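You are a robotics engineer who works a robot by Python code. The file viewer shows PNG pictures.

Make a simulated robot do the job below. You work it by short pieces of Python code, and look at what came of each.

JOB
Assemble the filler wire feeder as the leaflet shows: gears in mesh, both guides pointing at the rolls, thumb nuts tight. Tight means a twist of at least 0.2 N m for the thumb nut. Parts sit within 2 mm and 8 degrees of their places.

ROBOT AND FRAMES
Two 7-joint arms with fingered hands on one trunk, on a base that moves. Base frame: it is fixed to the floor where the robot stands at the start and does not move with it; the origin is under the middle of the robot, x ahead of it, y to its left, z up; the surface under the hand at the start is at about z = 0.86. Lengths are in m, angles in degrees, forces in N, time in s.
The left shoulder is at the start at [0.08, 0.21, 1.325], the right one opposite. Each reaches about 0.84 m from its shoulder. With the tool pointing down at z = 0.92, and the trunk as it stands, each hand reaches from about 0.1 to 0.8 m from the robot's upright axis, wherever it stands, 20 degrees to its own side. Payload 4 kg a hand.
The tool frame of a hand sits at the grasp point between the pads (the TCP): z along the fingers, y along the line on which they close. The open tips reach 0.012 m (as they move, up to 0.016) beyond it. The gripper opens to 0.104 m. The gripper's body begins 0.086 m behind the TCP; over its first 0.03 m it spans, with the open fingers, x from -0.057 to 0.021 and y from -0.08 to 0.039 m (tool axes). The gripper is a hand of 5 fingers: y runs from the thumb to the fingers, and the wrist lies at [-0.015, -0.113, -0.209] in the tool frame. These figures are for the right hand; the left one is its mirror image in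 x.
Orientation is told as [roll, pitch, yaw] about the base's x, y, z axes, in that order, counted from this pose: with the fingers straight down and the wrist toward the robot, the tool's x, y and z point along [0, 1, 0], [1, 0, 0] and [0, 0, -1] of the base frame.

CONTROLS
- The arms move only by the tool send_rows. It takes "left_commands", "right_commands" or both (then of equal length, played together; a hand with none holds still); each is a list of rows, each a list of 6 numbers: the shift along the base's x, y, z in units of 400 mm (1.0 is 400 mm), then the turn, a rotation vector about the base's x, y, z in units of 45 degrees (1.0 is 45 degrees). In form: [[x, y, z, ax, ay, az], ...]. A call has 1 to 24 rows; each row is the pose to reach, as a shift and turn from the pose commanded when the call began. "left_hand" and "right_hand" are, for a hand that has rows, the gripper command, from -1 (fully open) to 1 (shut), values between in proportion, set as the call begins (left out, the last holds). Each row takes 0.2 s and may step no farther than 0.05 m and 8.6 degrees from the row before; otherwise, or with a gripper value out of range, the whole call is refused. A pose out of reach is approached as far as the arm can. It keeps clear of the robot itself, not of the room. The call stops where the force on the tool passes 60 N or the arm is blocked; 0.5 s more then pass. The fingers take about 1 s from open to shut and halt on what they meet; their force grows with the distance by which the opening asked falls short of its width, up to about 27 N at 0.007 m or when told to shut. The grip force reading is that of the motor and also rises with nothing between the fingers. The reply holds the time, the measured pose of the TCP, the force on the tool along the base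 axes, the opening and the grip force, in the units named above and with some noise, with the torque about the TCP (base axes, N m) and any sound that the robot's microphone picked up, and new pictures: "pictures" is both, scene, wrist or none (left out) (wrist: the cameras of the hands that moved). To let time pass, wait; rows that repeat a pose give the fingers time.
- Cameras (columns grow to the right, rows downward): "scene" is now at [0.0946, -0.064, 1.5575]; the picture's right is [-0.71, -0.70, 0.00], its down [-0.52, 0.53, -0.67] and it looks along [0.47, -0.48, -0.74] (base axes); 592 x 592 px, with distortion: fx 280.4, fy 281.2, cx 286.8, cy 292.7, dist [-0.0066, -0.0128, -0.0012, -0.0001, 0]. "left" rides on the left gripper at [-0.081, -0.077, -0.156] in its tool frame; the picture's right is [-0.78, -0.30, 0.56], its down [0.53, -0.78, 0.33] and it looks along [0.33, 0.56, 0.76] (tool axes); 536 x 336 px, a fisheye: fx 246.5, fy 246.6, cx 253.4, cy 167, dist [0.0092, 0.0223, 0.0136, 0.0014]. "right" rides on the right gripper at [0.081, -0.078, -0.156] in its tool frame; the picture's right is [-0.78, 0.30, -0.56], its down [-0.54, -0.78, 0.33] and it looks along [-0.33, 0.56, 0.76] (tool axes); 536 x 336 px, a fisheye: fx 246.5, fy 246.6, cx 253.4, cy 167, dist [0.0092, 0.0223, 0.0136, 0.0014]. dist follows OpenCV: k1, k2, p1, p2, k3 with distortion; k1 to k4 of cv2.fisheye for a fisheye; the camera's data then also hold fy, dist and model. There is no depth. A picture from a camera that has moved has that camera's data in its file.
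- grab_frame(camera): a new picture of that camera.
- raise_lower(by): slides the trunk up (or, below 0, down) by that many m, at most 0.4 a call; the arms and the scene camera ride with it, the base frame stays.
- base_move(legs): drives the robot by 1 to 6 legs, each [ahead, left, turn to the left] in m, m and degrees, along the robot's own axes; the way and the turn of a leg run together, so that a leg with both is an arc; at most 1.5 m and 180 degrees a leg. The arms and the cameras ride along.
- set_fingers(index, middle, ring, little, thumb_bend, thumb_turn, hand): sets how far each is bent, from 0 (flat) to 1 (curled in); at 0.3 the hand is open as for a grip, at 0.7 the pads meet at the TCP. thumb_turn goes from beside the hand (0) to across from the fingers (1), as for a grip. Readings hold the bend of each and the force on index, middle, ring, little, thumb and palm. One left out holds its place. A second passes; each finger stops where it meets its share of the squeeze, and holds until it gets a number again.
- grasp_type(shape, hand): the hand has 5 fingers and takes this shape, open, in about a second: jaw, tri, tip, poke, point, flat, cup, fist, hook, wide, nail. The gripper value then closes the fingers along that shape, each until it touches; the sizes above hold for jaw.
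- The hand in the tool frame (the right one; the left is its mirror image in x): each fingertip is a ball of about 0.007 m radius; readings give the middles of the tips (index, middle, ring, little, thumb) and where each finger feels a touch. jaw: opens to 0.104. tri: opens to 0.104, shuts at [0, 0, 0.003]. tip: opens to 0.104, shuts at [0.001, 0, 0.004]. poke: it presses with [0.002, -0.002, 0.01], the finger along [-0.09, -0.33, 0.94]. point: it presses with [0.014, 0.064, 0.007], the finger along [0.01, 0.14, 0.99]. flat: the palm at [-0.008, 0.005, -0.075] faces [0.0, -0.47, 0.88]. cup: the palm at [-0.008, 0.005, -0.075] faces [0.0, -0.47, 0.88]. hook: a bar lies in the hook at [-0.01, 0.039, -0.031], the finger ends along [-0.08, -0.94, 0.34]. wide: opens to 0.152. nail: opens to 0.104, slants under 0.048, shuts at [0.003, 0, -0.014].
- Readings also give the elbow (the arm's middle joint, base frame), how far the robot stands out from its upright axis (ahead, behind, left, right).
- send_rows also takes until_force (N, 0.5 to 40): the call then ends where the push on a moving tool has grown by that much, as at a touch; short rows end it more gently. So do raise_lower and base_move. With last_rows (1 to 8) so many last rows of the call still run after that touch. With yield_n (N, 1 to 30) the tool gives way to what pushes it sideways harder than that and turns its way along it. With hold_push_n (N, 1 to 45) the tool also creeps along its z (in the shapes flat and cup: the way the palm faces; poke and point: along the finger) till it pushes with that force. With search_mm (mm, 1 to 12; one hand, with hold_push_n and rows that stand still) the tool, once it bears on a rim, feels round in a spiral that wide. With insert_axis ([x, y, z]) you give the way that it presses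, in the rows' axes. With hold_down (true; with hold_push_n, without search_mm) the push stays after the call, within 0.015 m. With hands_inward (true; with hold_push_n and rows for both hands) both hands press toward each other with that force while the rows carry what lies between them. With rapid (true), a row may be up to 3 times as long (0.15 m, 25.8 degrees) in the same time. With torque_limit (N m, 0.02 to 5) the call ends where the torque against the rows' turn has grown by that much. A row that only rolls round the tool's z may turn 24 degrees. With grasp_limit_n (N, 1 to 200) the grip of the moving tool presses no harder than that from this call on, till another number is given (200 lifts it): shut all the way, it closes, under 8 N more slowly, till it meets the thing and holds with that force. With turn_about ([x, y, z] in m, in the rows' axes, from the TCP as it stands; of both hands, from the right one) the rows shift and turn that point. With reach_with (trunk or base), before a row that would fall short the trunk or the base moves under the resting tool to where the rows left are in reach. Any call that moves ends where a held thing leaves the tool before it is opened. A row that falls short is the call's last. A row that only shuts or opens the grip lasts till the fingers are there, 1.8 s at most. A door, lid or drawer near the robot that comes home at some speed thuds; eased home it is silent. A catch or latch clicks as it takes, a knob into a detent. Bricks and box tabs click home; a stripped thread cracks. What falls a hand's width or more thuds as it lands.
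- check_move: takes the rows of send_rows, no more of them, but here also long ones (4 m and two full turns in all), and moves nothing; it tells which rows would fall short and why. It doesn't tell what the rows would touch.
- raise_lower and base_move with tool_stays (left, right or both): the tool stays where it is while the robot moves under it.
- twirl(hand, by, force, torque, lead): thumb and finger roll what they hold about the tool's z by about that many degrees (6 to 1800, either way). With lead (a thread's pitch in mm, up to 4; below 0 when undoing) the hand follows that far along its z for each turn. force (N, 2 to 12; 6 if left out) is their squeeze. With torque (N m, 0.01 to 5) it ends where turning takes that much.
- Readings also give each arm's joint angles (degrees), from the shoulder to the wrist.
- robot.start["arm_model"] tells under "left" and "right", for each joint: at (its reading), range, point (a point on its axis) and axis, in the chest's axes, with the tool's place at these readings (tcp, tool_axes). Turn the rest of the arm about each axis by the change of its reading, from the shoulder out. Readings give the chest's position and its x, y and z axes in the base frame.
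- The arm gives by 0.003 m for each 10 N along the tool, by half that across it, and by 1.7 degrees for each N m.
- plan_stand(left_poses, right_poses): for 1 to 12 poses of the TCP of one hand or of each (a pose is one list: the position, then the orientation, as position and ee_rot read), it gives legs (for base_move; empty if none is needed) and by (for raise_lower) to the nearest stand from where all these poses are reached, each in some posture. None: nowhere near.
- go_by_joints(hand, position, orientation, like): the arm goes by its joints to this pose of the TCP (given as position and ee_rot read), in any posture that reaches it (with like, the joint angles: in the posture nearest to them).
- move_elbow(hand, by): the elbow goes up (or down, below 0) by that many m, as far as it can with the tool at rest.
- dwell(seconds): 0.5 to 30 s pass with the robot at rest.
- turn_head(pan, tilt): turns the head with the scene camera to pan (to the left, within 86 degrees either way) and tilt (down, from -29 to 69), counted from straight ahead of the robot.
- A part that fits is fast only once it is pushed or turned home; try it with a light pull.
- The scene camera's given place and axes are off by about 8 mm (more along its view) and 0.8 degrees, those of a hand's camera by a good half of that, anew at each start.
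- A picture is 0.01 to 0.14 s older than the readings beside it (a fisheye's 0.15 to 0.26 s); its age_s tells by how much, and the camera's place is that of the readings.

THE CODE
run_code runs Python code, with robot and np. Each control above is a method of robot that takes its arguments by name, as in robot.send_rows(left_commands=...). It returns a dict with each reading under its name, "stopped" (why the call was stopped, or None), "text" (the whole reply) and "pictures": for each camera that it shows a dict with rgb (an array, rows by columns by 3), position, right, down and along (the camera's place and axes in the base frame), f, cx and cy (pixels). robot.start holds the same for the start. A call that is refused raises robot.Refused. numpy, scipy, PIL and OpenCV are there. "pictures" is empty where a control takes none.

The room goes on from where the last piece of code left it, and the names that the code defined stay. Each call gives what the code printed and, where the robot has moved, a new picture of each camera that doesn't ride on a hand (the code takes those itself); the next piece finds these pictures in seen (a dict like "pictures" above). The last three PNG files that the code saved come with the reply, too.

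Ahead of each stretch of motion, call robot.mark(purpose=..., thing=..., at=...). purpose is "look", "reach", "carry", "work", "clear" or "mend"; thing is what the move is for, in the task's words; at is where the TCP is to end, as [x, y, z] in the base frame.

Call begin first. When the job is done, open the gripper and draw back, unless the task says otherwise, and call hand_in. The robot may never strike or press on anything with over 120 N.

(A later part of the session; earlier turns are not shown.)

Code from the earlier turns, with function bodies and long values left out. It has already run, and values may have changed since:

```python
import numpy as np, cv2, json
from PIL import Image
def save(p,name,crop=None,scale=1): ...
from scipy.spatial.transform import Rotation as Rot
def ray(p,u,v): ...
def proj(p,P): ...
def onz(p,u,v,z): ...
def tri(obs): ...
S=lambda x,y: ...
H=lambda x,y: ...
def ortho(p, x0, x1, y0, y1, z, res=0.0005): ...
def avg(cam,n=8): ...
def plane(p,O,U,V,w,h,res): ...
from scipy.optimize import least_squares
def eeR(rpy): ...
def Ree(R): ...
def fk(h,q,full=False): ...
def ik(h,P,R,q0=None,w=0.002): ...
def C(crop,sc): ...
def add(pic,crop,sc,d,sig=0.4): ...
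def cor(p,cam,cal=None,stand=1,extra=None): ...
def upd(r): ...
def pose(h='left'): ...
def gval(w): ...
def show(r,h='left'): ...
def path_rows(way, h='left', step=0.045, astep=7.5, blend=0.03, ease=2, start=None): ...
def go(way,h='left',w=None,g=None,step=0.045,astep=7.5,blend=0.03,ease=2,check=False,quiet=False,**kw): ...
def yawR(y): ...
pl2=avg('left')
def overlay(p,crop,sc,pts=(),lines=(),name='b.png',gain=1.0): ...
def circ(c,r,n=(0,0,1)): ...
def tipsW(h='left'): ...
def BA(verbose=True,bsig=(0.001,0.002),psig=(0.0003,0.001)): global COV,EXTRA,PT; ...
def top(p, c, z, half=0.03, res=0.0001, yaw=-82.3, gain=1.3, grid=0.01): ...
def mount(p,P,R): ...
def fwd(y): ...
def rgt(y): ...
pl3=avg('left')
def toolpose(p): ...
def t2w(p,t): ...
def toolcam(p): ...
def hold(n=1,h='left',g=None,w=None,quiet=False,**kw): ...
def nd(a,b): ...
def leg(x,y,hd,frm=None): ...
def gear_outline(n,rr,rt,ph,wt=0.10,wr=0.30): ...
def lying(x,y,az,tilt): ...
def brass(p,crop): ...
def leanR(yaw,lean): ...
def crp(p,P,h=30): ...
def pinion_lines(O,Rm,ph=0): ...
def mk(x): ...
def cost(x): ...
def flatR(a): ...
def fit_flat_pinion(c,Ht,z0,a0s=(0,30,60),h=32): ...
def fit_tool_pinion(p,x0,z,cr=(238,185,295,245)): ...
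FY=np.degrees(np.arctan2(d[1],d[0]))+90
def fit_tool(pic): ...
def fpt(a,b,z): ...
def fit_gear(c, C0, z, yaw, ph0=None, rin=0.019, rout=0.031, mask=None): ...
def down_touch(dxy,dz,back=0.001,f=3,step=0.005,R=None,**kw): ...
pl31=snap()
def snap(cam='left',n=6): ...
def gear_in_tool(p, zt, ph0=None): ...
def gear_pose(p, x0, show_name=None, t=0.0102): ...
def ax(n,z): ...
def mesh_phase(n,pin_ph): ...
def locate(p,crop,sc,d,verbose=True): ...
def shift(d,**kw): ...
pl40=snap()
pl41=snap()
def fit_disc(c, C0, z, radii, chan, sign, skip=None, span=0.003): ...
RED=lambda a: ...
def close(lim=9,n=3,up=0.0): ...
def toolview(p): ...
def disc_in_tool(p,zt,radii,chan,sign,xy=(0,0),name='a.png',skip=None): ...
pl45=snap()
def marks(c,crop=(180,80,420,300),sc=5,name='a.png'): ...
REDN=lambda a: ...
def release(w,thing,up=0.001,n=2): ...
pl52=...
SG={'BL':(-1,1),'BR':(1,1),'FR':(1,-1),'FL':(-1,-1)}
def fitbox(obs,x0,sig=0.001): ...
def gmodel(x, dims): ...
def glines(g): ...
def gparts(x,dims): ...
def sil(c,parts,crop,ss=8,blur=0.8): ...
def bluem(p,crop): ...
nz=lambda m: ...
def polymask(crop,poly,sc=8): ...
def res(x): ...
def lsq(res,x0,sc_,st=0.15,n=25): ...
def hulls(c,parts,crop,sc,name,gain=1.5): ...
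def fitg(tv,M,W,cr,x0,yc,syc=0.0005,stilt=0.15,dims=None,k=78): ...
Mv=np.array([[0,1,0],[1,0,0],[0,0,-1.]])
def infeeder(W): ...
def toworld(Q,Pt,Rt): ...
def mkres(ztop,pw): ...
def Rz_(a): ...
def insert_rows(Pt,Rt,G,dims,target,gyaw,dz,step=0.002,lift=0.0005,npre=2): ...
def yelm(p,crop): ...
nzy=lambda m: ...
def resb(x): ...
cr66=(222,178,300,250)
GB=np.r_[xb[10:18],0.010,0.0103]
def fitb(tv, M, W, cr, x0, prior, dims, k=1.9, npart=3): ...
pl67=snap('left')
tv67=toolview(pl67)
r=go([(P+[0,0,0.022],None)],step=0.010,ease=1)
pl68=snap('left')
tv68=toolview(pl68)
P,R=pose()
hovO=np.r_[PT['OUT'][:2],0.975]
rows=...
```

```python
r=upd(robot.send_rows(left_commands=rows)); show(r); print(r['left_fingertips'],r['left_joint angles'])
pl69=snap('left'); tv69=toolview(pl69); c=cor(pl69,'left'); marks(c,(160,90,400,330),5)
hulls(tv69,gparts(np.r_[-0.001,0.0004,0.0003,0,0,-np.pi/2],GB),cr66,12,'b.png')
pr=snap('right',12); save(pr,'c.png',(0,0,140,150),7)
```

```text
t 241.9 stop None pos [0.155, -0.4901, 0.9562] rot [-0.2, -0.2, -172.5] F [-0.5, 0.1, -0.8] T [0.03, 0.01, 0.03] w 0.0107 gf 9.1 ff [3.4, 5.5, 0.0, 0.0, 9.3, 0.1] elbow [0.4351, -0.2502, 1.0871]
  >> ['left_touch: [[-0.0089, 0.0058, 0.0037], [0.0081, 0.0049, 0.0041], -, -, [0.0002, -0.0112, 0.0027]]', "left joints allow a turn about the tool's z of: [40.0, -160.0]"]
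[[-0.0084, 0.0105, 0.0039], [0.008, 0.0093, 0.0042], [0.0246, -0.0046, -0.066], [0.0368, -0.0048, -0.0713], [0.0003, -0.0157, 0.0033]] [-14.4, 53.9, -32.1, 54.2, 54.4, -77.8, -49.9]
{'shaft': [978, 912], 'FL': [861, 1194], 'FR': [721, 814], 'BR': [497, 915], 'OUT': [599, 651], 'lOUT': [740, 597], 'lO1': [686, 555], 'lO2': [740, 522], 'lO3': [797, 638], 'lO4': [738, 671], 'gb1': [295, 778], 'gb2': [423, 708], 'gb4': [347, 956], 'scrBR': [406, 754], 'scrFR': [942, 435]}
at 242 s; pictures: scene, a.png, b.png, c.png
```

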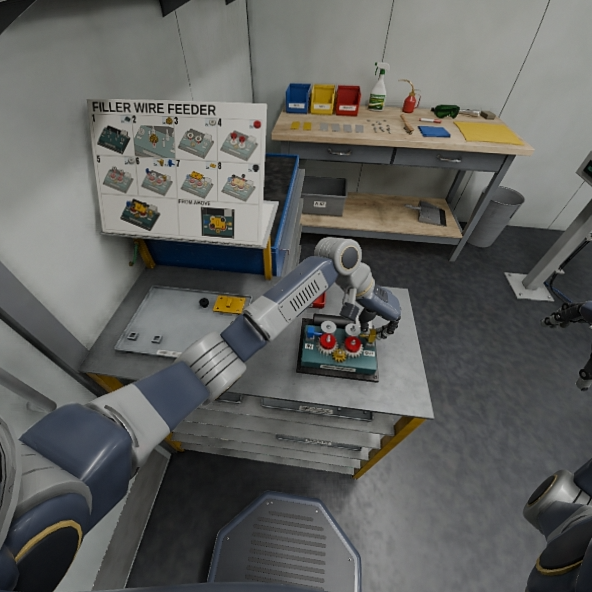

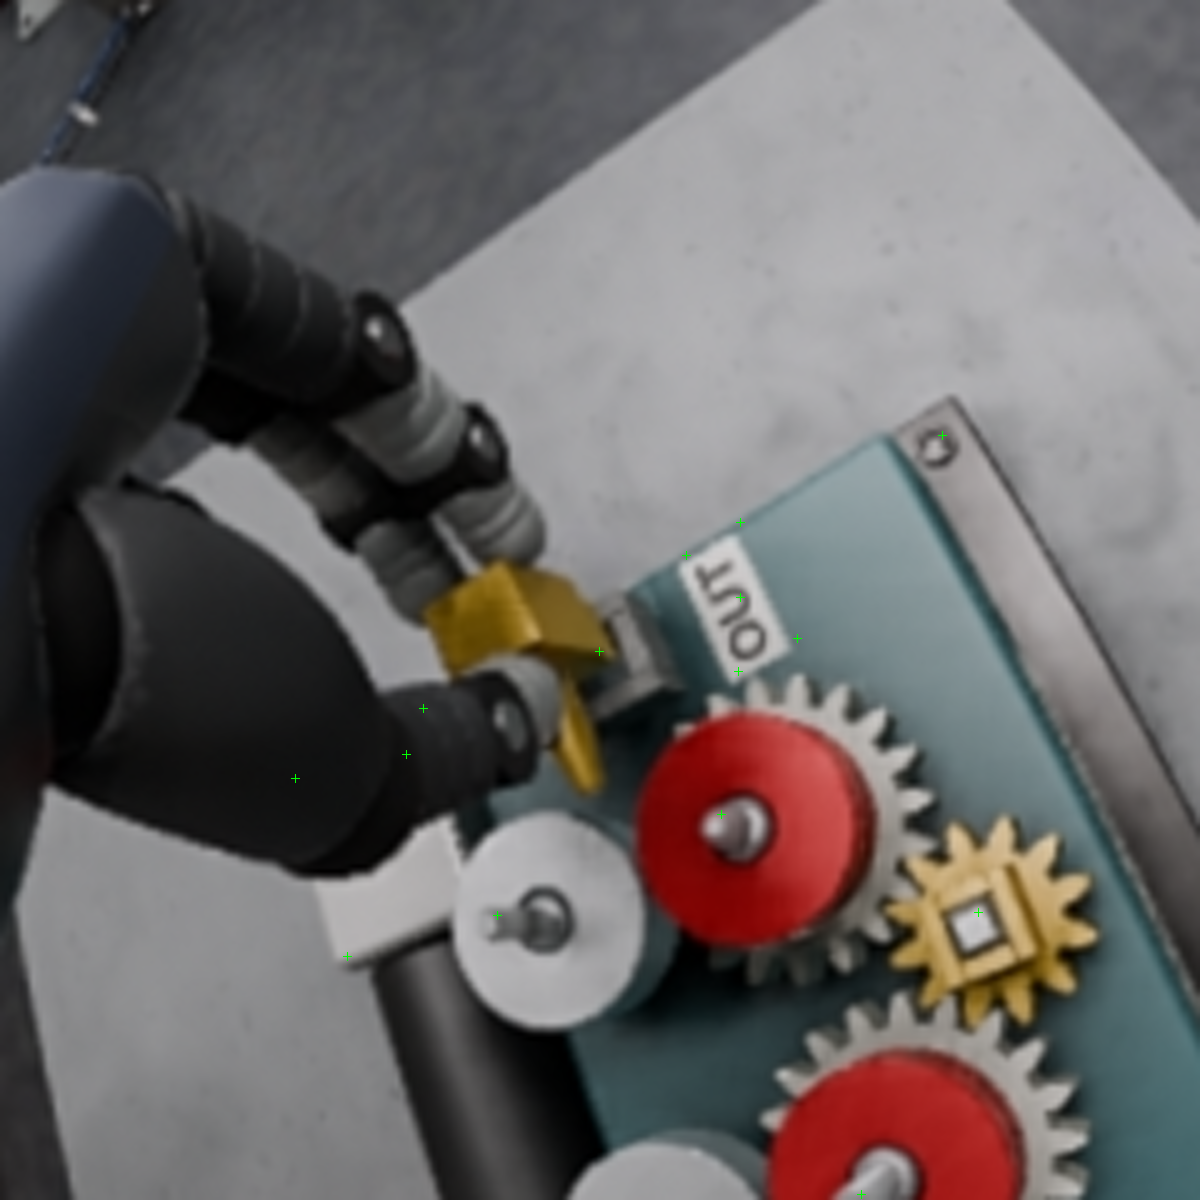

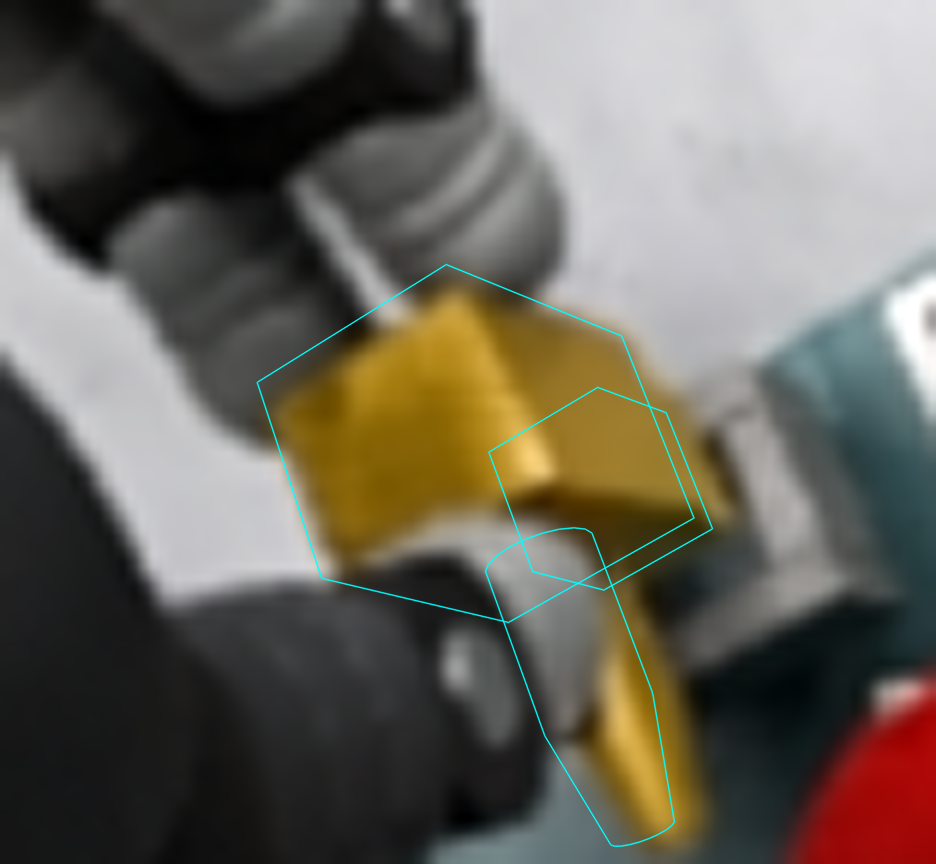

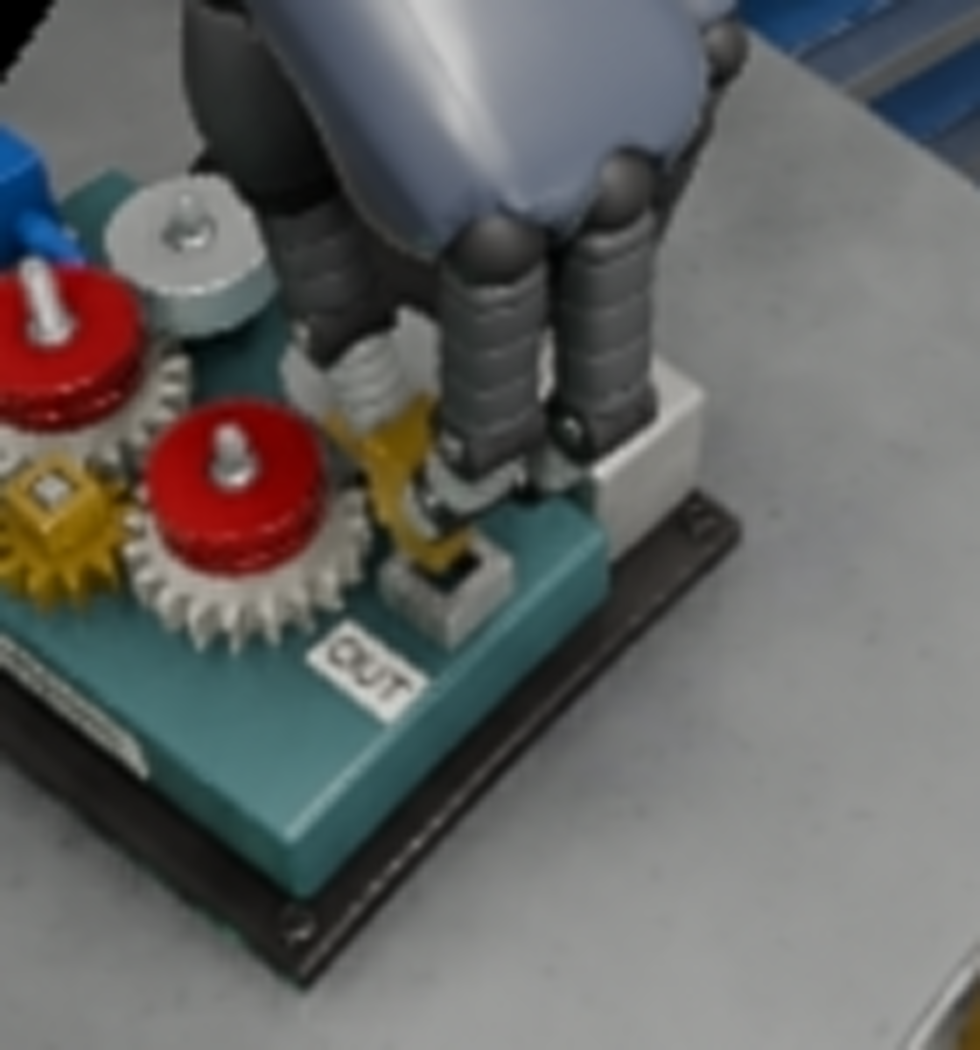

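```python
Pt,Rt,cc=locate(pl69,(160,90),5,{'shaft':(972,927),'FR':(714,826),'BR':(492,923),'lO1':(679,566),'lO2':(732,535),'lO3':(790,650),'lO4':(734,682),'scrFR':(936,447)})
print(Pt,Ree(Rt))
M69=np.clip((yelm(pl69,cr66)-4)/24,0,1)
W69=polymask(cr66,[[(0,576),(0,400),(215,385),(270,340),(340,335),(400,365),(415,430),(400,500),(370,576)]])
S69={}
for zt in (-0.002,-0.0005,0.001):
    G,x_=fitb(tv69,M69,W69,cr66,[-0.002,0,zt,0,0,0],lambda x:np.r_[(x[2]-zt)/0.0002,x[3:5]/0.03],GB,k=2.6); S69[zt]=G
    pg=toworld(gparts(G,GB)[2],Pt,Rt)[1::2]; print('   peg bottom',(infeeder(pg)-infeeder(np.r_[PT['OUT'][:2],0.9118])).mean(0).round(1))
hulls(tv69,gparts(S69[-0.0005],GB),cr66,12,'b.png')
Image.fromarray(top(cc,PT['OUT'],0.9118,half=0.03,res=0.00008,yaw=FY)).save('c.png')
cr_=cor(pr,'right'); crr=(15,45,95,115)
im=overlay(cr_,crr,12,[PT[k] for k in ('FR','lO1','lO2','lO3','lO4','sO1','sO2','sO3','sO4')],name=None,gain=1.3)
for q in gparts(S69[-0.0005],GB):
    uv=(proj(cr_,toworld(q,Pt,Rt))-crr[:2]+.5)*12-.5; cv2.polylines(im,[cv2.convexHull(np.round(uv*16).astype(np.int32))],True,(0,255,255),1,cv2.LINE_AA,4)
Image.fromarray(im).save('a.png')
```

```text
locate shift [-1.4  1.9  0.6] [ 0.08  0.02 -0.02] rms 0.31
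[ 0.1545 -0.4881  0.9568] [  -0.2725   -0.1326 -172.5452]
[-1.6  1.3 -1.9] [-3.8 -1.9  1.6] sd [0.1 0.2 0.2] [0.4 0.4 0.3] 269.0
   peg bottom [ 0.2 -3.6  9.5]
[-2.3  0.5 -0.5] [-3.3 -2.3  1.4] sd [0.1 0.2 0.2] [0.4 0.4 0.3] 265.9
   peg bottom [-0.3 -4.  10.9]
[-3.1 -0.2  1. ] [-2.8 -2.8  1.3] sd [0.1 0.2 0.2] [0.4 0.3 0.3] 266.3
   peg bottom [-0.8 -4.5 12.3]
at 242 s; pictures: b.png, c.png, a.png
```

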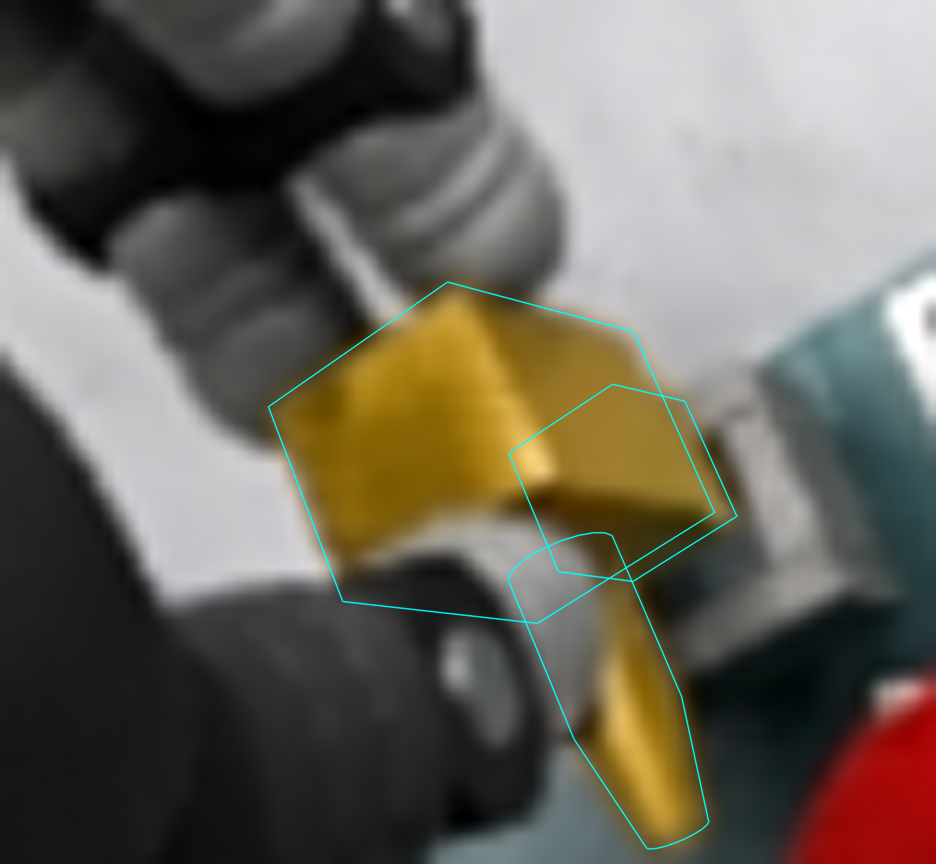

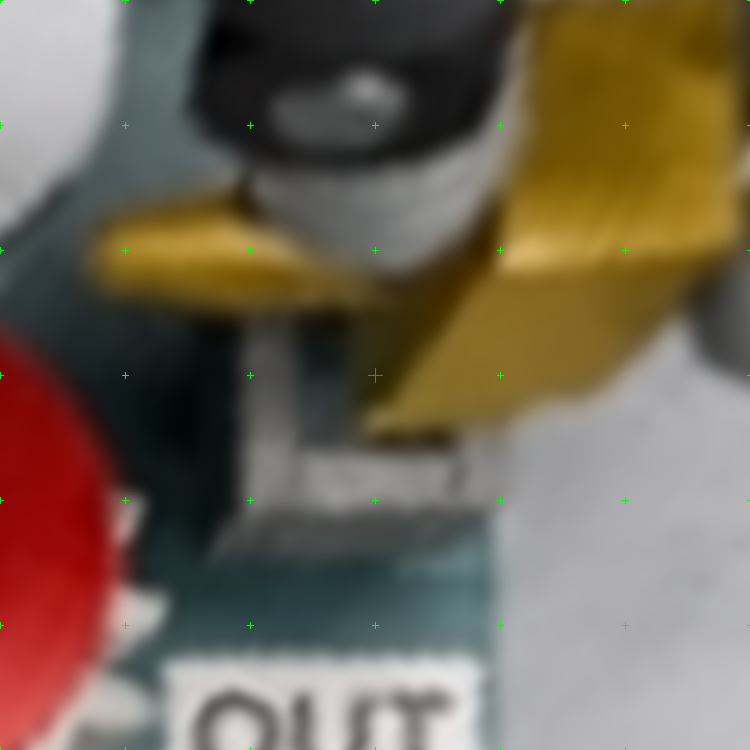

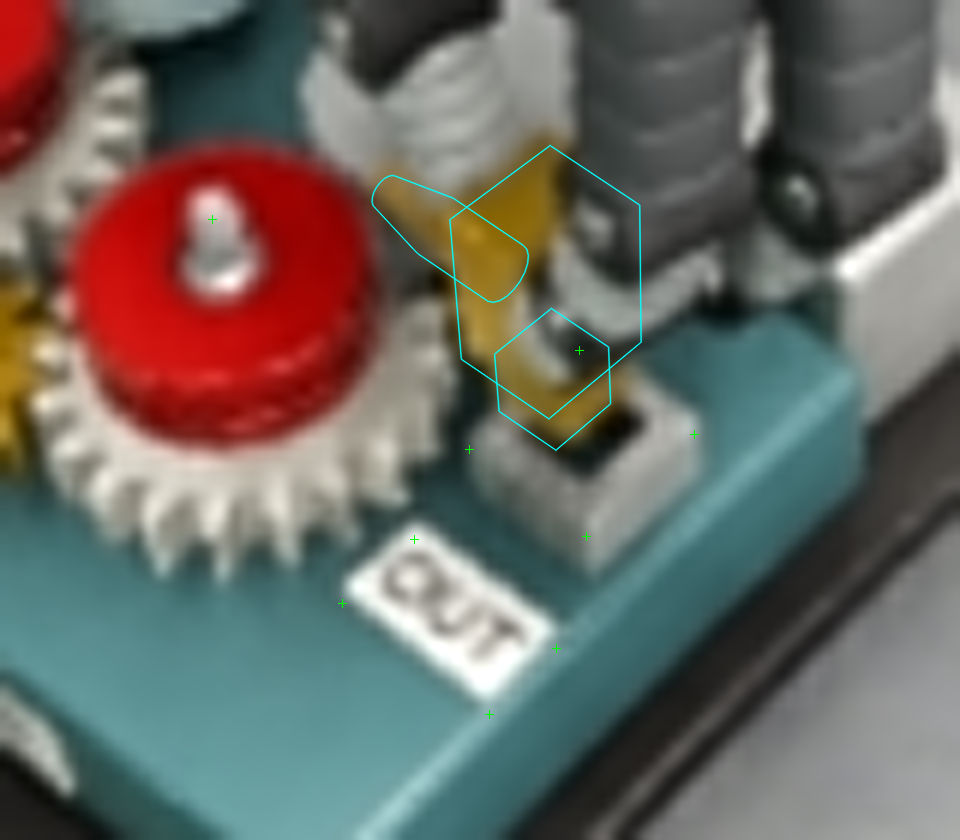

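```python
G69=0.75*S69[-0.002]+0.25*S69[-0.0005]
def insert_rows(Pt,Rt,G,dims,target,gyaw,dz,step=0.002,lift=0.0,npre=2,frac=1.0):
    V=Rt@Mv; Gw=V@Rot.from_rotvec(G[3:6]).as_matrix(); rv=Rot.from_matrix(Rz_(gyaw)@Gw.T).as_rotvec()*[frac,frac,1]; Rc=Rot.from_rotvec(rv).as_matrix()
    pb=toworld(gparts(G,dims)[2],Pt,Rt)[1::2].mean(0)
    newpb=np.r_[target[:2],pb[2]+lift]; newP=newpb-Rc@(pb-Pt); d=newP-Pt; rv=np.degrees(rv)
    print('peg',pb.round(4),'shift',(d*1000).round(1),'turn',rv.round(1))
    rows=[np.r_[d*(i+1)/npre/0.4,rv*(i+1)/npre/45] for i in range(npre)]
    n=int(np.ceil(dz/step))
    rows+=[np.r_[(d-[0,0,dz*(i+1)/n])/0.4,rv/45] for i in range(n)]
    return [[float(v) for v in q] for q in rows],newP
rows,newP=insert_rows(Pt,Rt,G69,GB,PT['OUT'],FY-180,0.021,step=0.0021,lift=-0.005,npre=2,frac=0.7)
r=upd(robot.send_rows(left_commands=rows,until_force=3)); show(r)
print(r['left_fingertips'],r['left_touch'])
pl70=snap('left'); c=cor(pl70,'left'); marks(c,(160,90,400,330),5)
hulls(toolview(pl70),gparts(G69,GB),cr66,12,'b.png')
pr=snap('right',12); save(pr,'c.png',(0,20,120,130),8)
```

```text
peg [ 0.1549 -0.4868  0.9217] shift [-0.6 -2.  -5. ] turn [-2.6 -1.8 -1.4]
t 244.9 stop stopped in row 13 (left hand): the force on the tool changed by as much as was asked; the commanded pose now lies on the row's line, as far along as the tool got pos [0.1545, -0.492, 0.936] rot [2.5, 1.1, -173.4] F [-2.4, -0.5, -0.5] T [0.02, 0.04, 0.03] w 0.0108 gf 8.3 ff [4.4, 6.0, 0.0, 0.0, 8.6, 0.1] elbow [0.4334, -0.2432, 1.0775]
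  >> ['left_touch: [[-0.0095, 0.0055, 0.004], [0.0078, 0.0051, 0.0052], -, -, [0.001, -0.011, 0.002]]', "left joints allow a turn about the tool's z of: [40.0, -150.0]", "stopped in row 13 (left hand): the force on the tool changed by as much as was asked; the commanded pose now lies on the row's line, as far along as the tool got"]
[[-0.0084, 0.0105, 0.0039], [0.008, 0.0093, 0.0042], [0.0246, -0.0046, -0.066], [0.0368, -0.0048, -0.0713], [0.0003, -0.0157, 0.0033]] [[-0.0095, 0.0055, 0.004], [0.0078, 0.0051, 0.0052], None, None, [0.001, -0.011, 0.002]]
{'shaft': [977, 909], 'FR': [687, 809], 'BR': [451, 924], 'OUT': [564, 630], 'lOUT': [714, 566], 'lO1': [655, 522], 'lO2': [712, 484], 'lO3': [777, 609], 'lO4': [715, 647], 'gb1': [258, 775], 'gb2': [384, 697], 'gb4': [317, 962], 'scrBR': [381, 743], 'scrFR': [931, 381]}
at 245 s; pictures: scene, a.png, b.png, c.png
```

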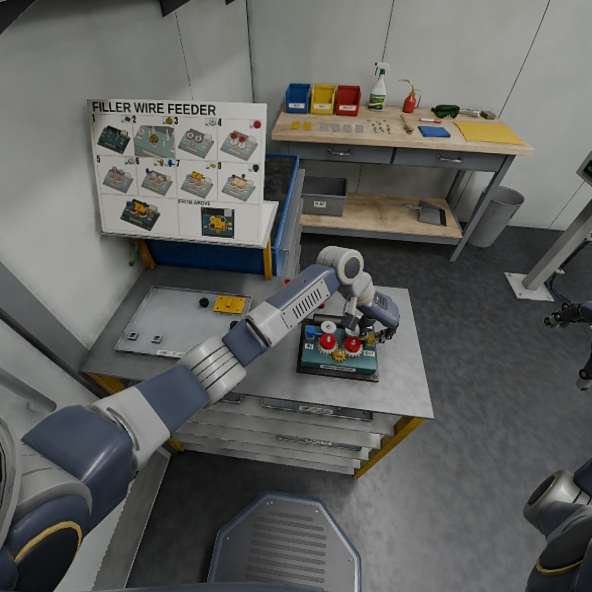

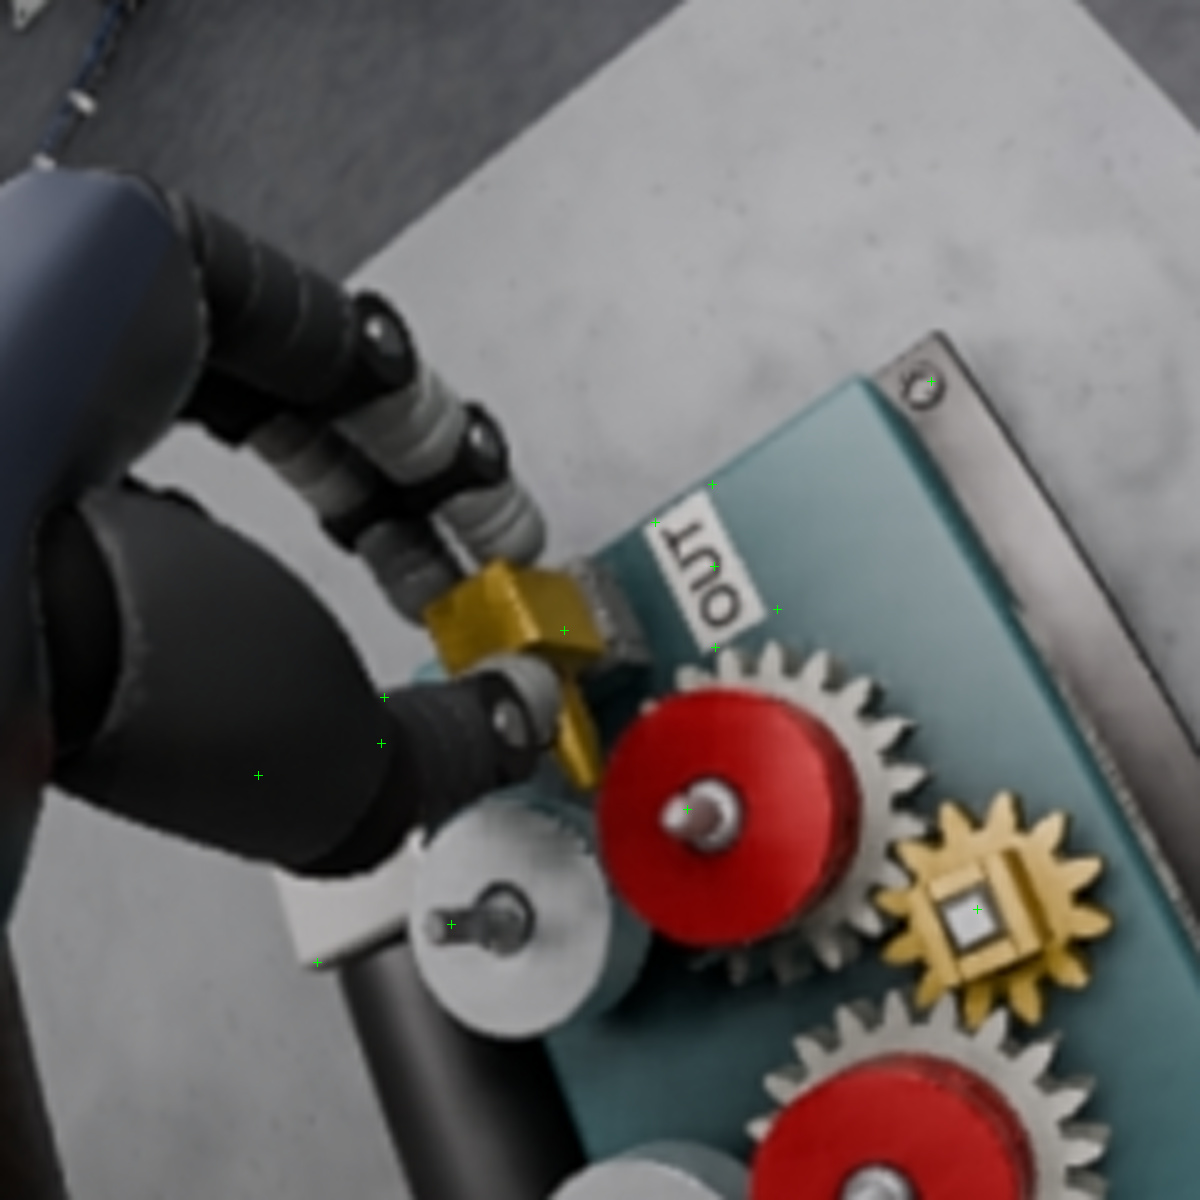

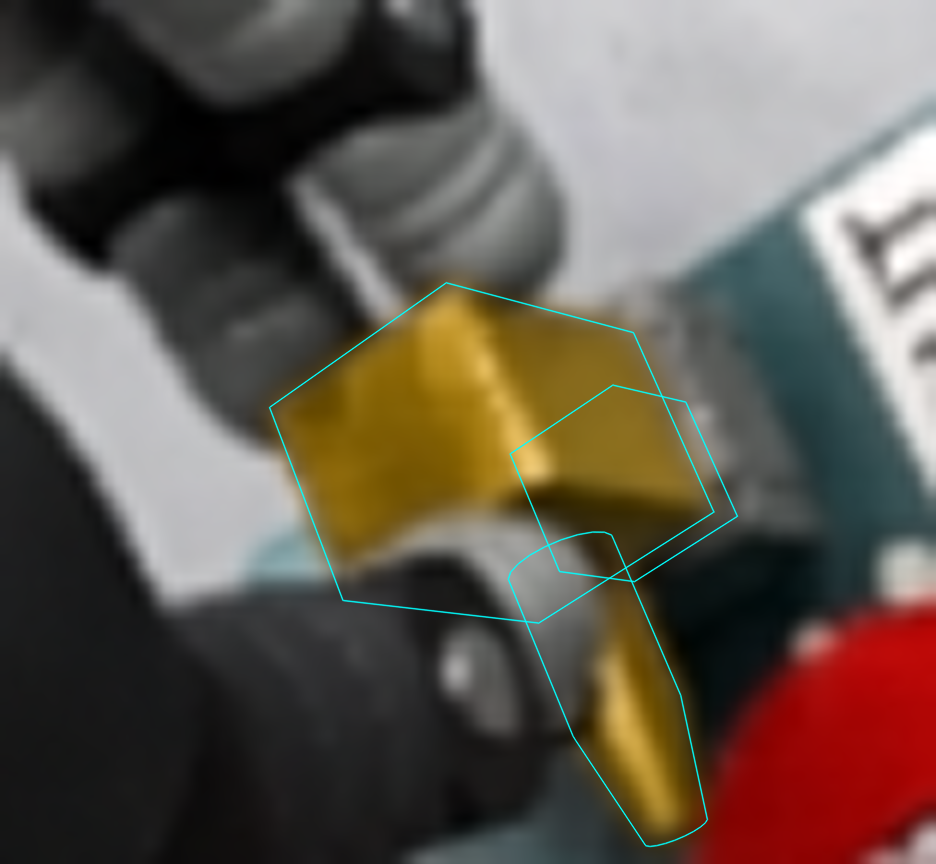

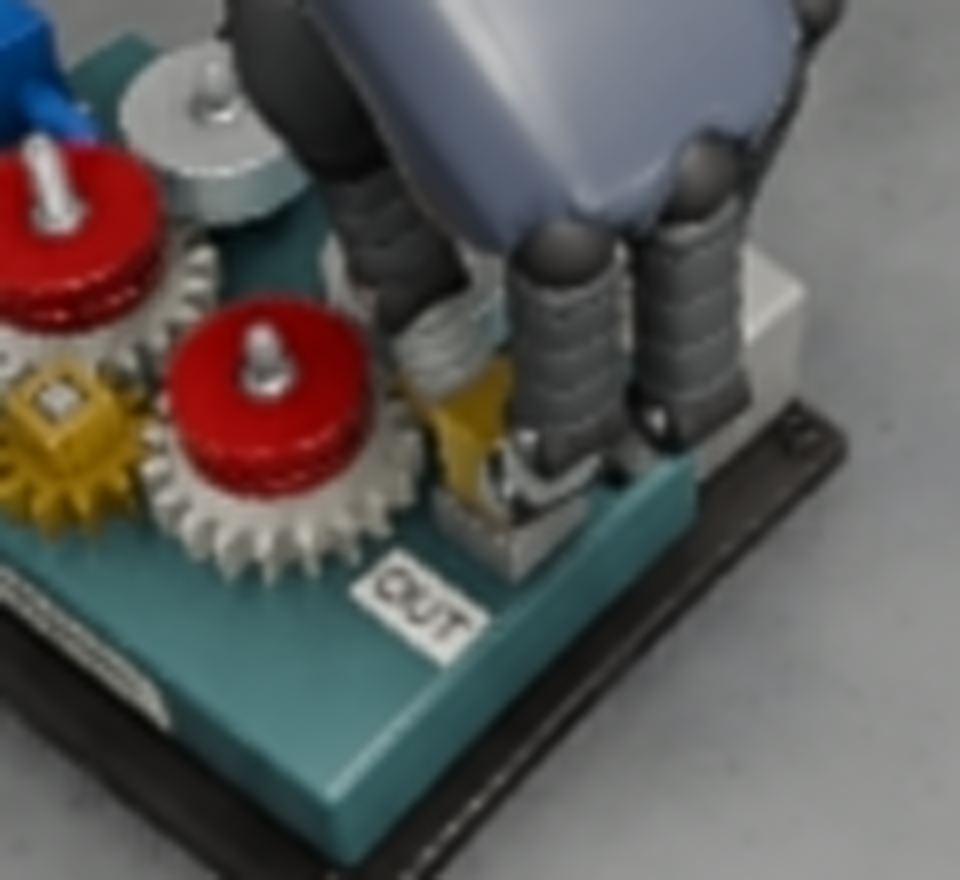

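```python
CV=np.mean([PT[k] for k in ('hFL','hBL','hFR','hBR')],0); print(CV)
ims=[]
for nm,p,st in (('pl40',pl40,1),('pl52',pl52,1),('pl2',pl2,None),('pl3',pl3,None)):
    print(nm,toolpose(p)[0].round(3),np.round(p['position'],3))
import re
names=[k for k in globals() if re.fullmatch(r'pl\d+\w*',k) and isinstance(globals()[k],dict) and 'rgb' in globals()[k]]
for k in names:
    p=globals()[k]; c=cor(p,'left'); uv=proj(c,CV)[0]; dist=np.linalg.norm(c['position']-CV)
    if 0<uv[0]<536 and 0<uv[1]<336 and dist<0.45: print(k,uv.round(),dist.round(3),np.round(c['position'],3))
for nm,p in (('a',pl40),('b',pl52)):
    c=cor(p,'left'); cr=crp(c,CV,75); print(cr); overlay(c,cr,6,[PT[k] for k in ('hFL','hBL','hFR','hBR','nutA','nutB')],name=nm+'.png',gain=1.2)
```

```text
[ 0.5557 -0.5348  0.8772]
pl40 [ 0.704 -0.48   0.902] [ 0.592 -0.489  1.057]
pl52 [ 0.78  -0.489  0.902] [ 0.676 -0.447  1.058]
pl2 [ 0.609 -0.369  0.944] [ 0.518 -0.304  1.1  ]
pl3 [ 0.608 -0.364  0.904] [ 0.526 -0.287  1.059]
pl2 [291.  85.] 0.327 [ 0.516 -0.303  1.104]
pl3 [258.  72.] 0.313 [ 0.524 -0.284  1.062]
pl4 [249.  65.] 0.303 [ 0.526 -0.284  1.046]
pl5 [178. 204.] 0.449 [ 0.249 -0.346  1.146]
pl30 [226. 156.] 0.273 [ 0.578 -0.337  1.064]
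pl31 [209. 146.] 0.256 [ 0.578 -0.336  1.036]
pl32 [209. 146.] 0.256 [ 0.577 -0.335  1.037]
pl33 [229. 160.] 0.279 [ 0.576 -0.336  1.072]
pl34 [230. 158.] 0.277 [ 0.577 -0.337  1.07 ]
pl35 [230. 158.] 0.277 [ 0.577 -0.337  1.07 ]
pl40 [470. 205.] 0.192 [ 0.589 -0.489  1.06 ]
pl41 [477. 192.] 0.167 [ 0.587 -0.488  1.034]
pl44 [210. 131.] 0.308 [ 0.411 -0.336  1.062]
pl45 [193. 120.] 0.295 [ 0.409 -0.333  1.035]
pl48 [161. 227.] 0.326 [ 0.595 -0.268  1.061]
pl49 [144. 224.] 0.311 [ 0.594 -0.269  1.034]
pl52 [523. 104.] 0.236 [ 0.674 -0.446  1.061]
pl53 [535.  85.] 0.216 [ 0.672 -0.446  1.036]
pl56 [524.  75.] 0.252 [ 0.657 -0.398  1.063]
pl57 [535.  55.] 0.231 [ 0.656 -0.399  1.035]
pl58 [535.  54.] 0.231 [ 0.657 -0.399  1.035]
pl60 [346.  42.] 0.315 [ 0.606 -0.304  1.084]
pl61 [337.  24.] 0.29 [ 0.602 -0.307  1.051]
pl62 [148. 236.] 0.438 [ 0.209 -0.403  1.11 ]
pl63 [145. 256.] 0.429 [ 0.218 -0.392  1.099]
pl64 [146. 270.] 0.426 [ 0.215 -0.373  1.075]
(394, 129, 536, 279)
(448, 29, 536, 179)
at 245 s; pictures: a.png, b.png
```

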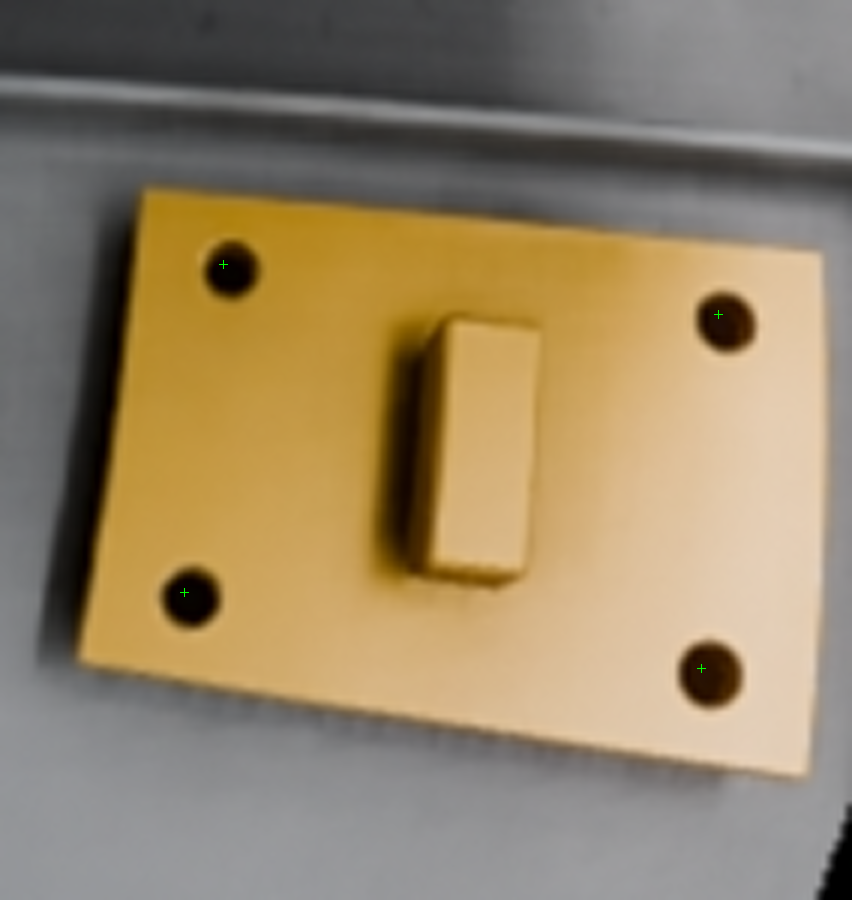

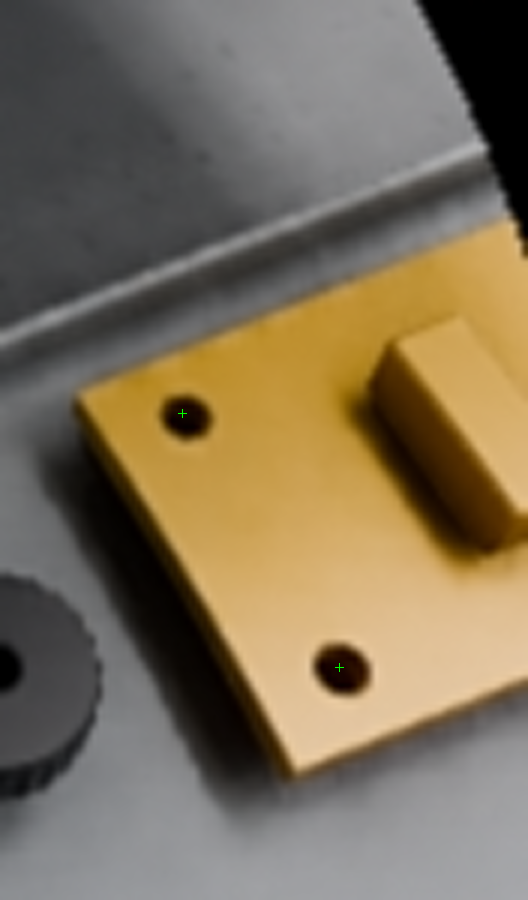

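```python
for nm,p in (('a',pl31),('b',pl45),('c',pl41)):
    c=cor(p,'left'); cr=crp(c,CV,50 if nm!='c' else 80); print(cr); overlay(c,cr,9 if nm!='c' else 6,[PT[k] for k in ('hFL','hBL','hFR','hBR','nutA','nutB')],name=nm+'.png',gain=1.3)
```

```text
(158, 95, 258, 195)
(143, 69, 243, 169)
(397, 112, 536, 272)
at 245 s; pictures: a.png, b.png, c.png
```

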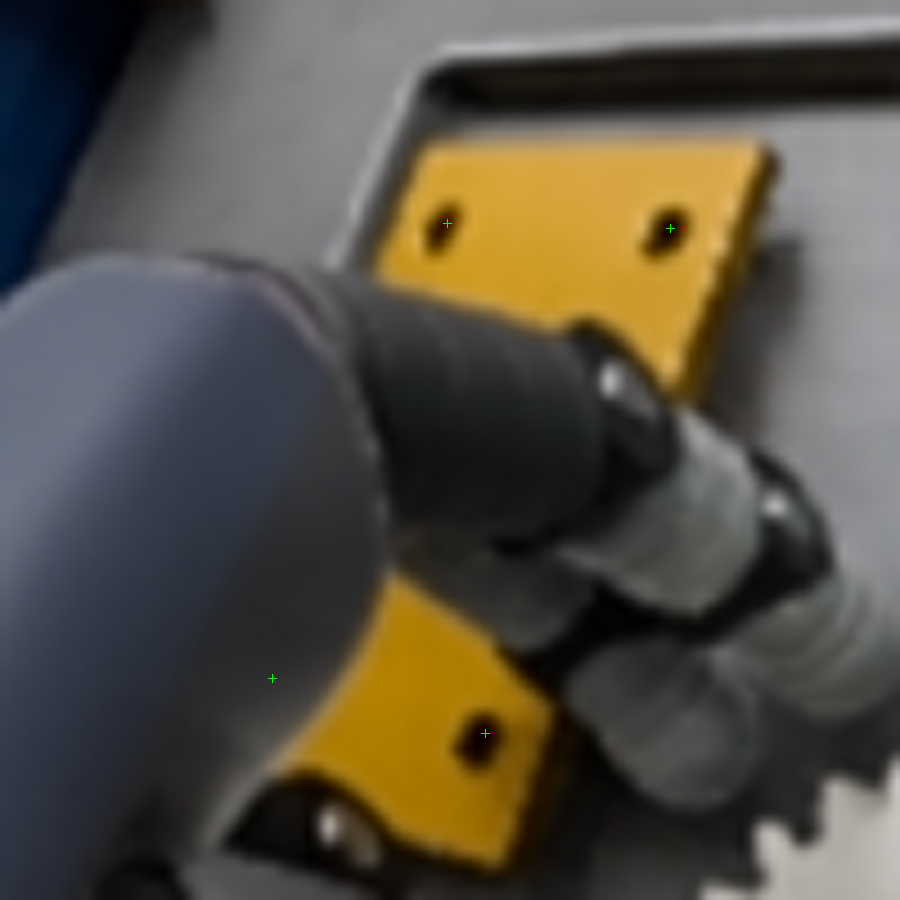

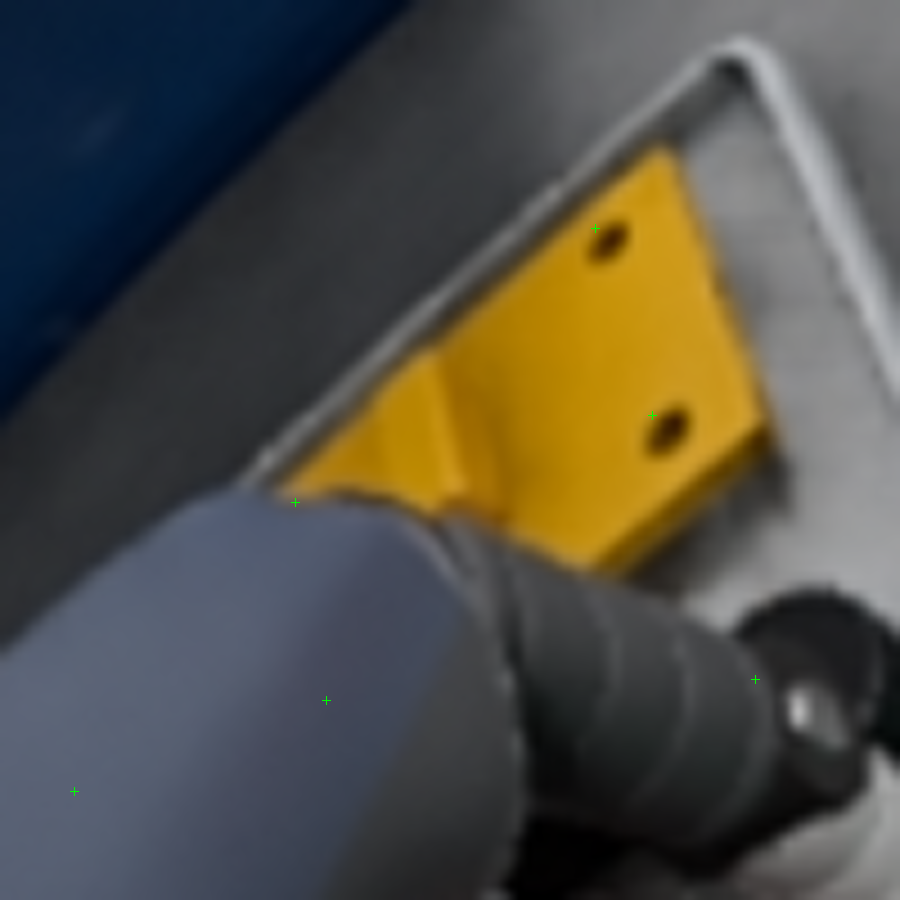

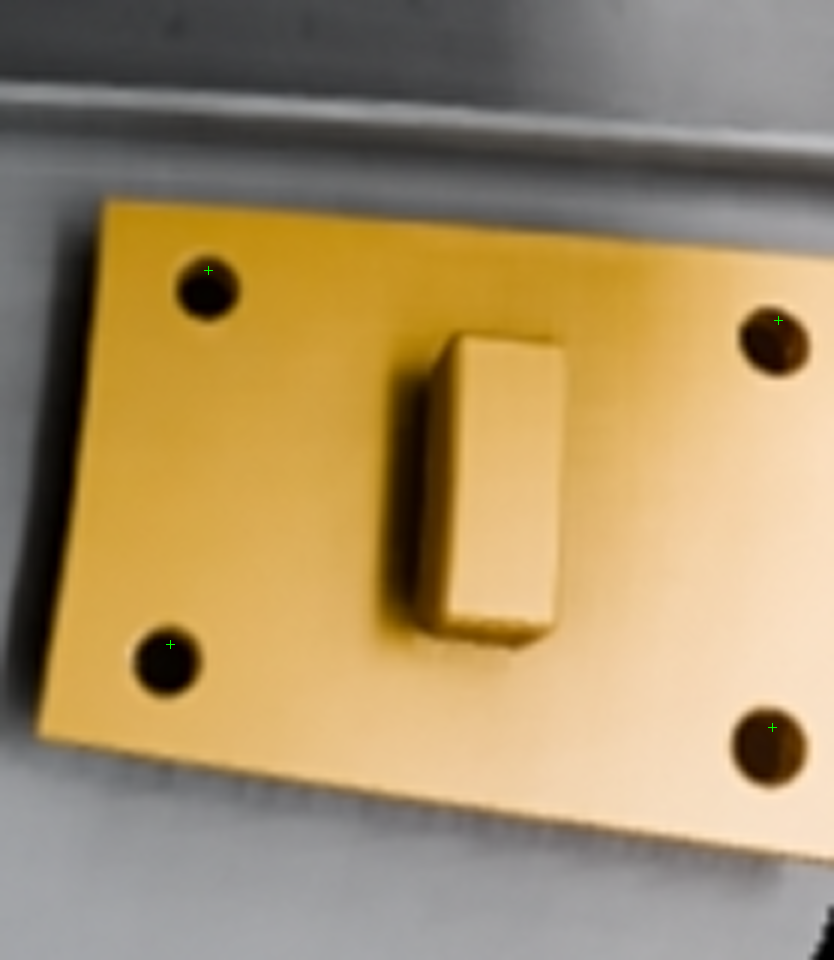

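```python
def covpts(D):
    # cover frame: X fwd, Y left, Z up; origin = centre of top face. D=(plate w, plate d, fin w, fin l, fin h, thickness)
    w,d,fw,fl,fh,t=D; o={}
    for k,(sx,sy) in SG.items():
        o['h'+k]=np.array([sy*0.0195,-sx*0.030,0]); o['c'+k]=np.array([sy*d/2,-sx*w/2,0]); o['u'+k]=np.array([sy*d/2,-sx*w/2,-t])
        o['f'+k]=np.array([sy*fl/2,-sx*fw/2,fh]); o['b'+k]=np.array([sy*fl/2,-sx*fw/2,0])
    return o
obsC=[(pl40,(394,129),6,{'hBL':(231,269),'hBR':(726,322),'hFL':(191,598),'hFR':(711,674),'cBL':(143,186),'cBR':(824,252),'cFL':(77,660),'cFR':(808,778),'fBL':(446,317),'fBR':(541,325),'fFL':(429,565),'fFR':(526,574),'bFL':(408,577)}),
      (pl41,(397,112),6,{'hBL':(208,289),'hBR':(774,342),'hFL':(167,661),'hFR':(769,747),'cBL':(104,198),'cFL':(36,738),'fBL':(456,335),'fBR':(567,343),'fFL':(443,617),'fFR':(557,627),'bFL':(417,635)}),
      (pl52,(448,29),6,{'hBL':(187,417),'hFL':(342,669),'cBL':(78,395),'cFL':(297,777),'fBL':(389,344),'fBR':(461,314),'bBL':(369,387),'bFL':(484,553)}),
      (pl31,(158,95),9,{'hBR':(443,228),'hFR':(667,232),'hFL':(479,742),'cBR':(425,141),'cFR':(765,141),'uFR':(783,160),'cFL':(503,868)}),
      (pl45,(143,69),9,{'hBR':(608,243),'hFR':(668,431),'cBR':(667,143),'cFR':(768,415),'uFR':(778,440),'fBR':(435,345)})]
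def rescv(x):
    out=[]; m=covpts(x[4:10]); Rm=Rz_(x[3])
    for i,(p,cr,sc,d) in enumerate(obsC):
        e=x[10+3*i:13+3*i]; c=cor(p,'left',extra=np.r_[e,0,0,0]); f=C(cr,sc)
        for k,v in d.items(): out+=list((proj(c,x[:3]+Rm@m[k])[0]-f(*v))/0.4)
        out+=list(e/0.001)
    return np.array(out)
o=least_squares(rescv,np.r_[CV,FY,0.08,0.056,0.01,0.028,0.014,0.004,np.zeros(15)],x_scale=np.r_[[0.001]*3,1,[0.001]*21])
print(o.x[:4].round(4),(o.x[4:10]*1000).round(1),(o.x[10:].reshape(-1,3)*1000).round(1),np.abs(o.fun).max(),np.sqrt(np.diag(np.linalg.inv(o.jac.T@o.jac)))[:10].round(4))
CV=o.x[:3].copy(); CVY=o.x[3]; CD=o.x[4:10].copy()
c=cor(pl40,'left',extra=np.r_[o.x[10:13],0,0,0])
Image.fromarray(top(c,CV,CV[2],half=0.05,res=0.0001,yaw=CVY,gain=1.1)).save('a.png')
s=snap('scene',10); save(s,'b.png',(100,160,270,245),7)
```

```text
[  0.5553  -0.534    0.8764 -82.2391] [83.9 57.9 10.7 26.7 10.3  4. ] [[ 0.7  0.5 -0.3]
 [-0.  -0.8  0.3]
 [ 0.4  0.5 -0.1]
 [-1.4  0.7 -1.1]
 [ 0.3 -0.9  1.3]] 2.4705755680602692 [0.0005 0.0005 0.0006 0.0807 0.0002 0.0002 0.0001 0.0002 0.0002 0.0004]
at 245 s; pictures: a.png, b.png
```

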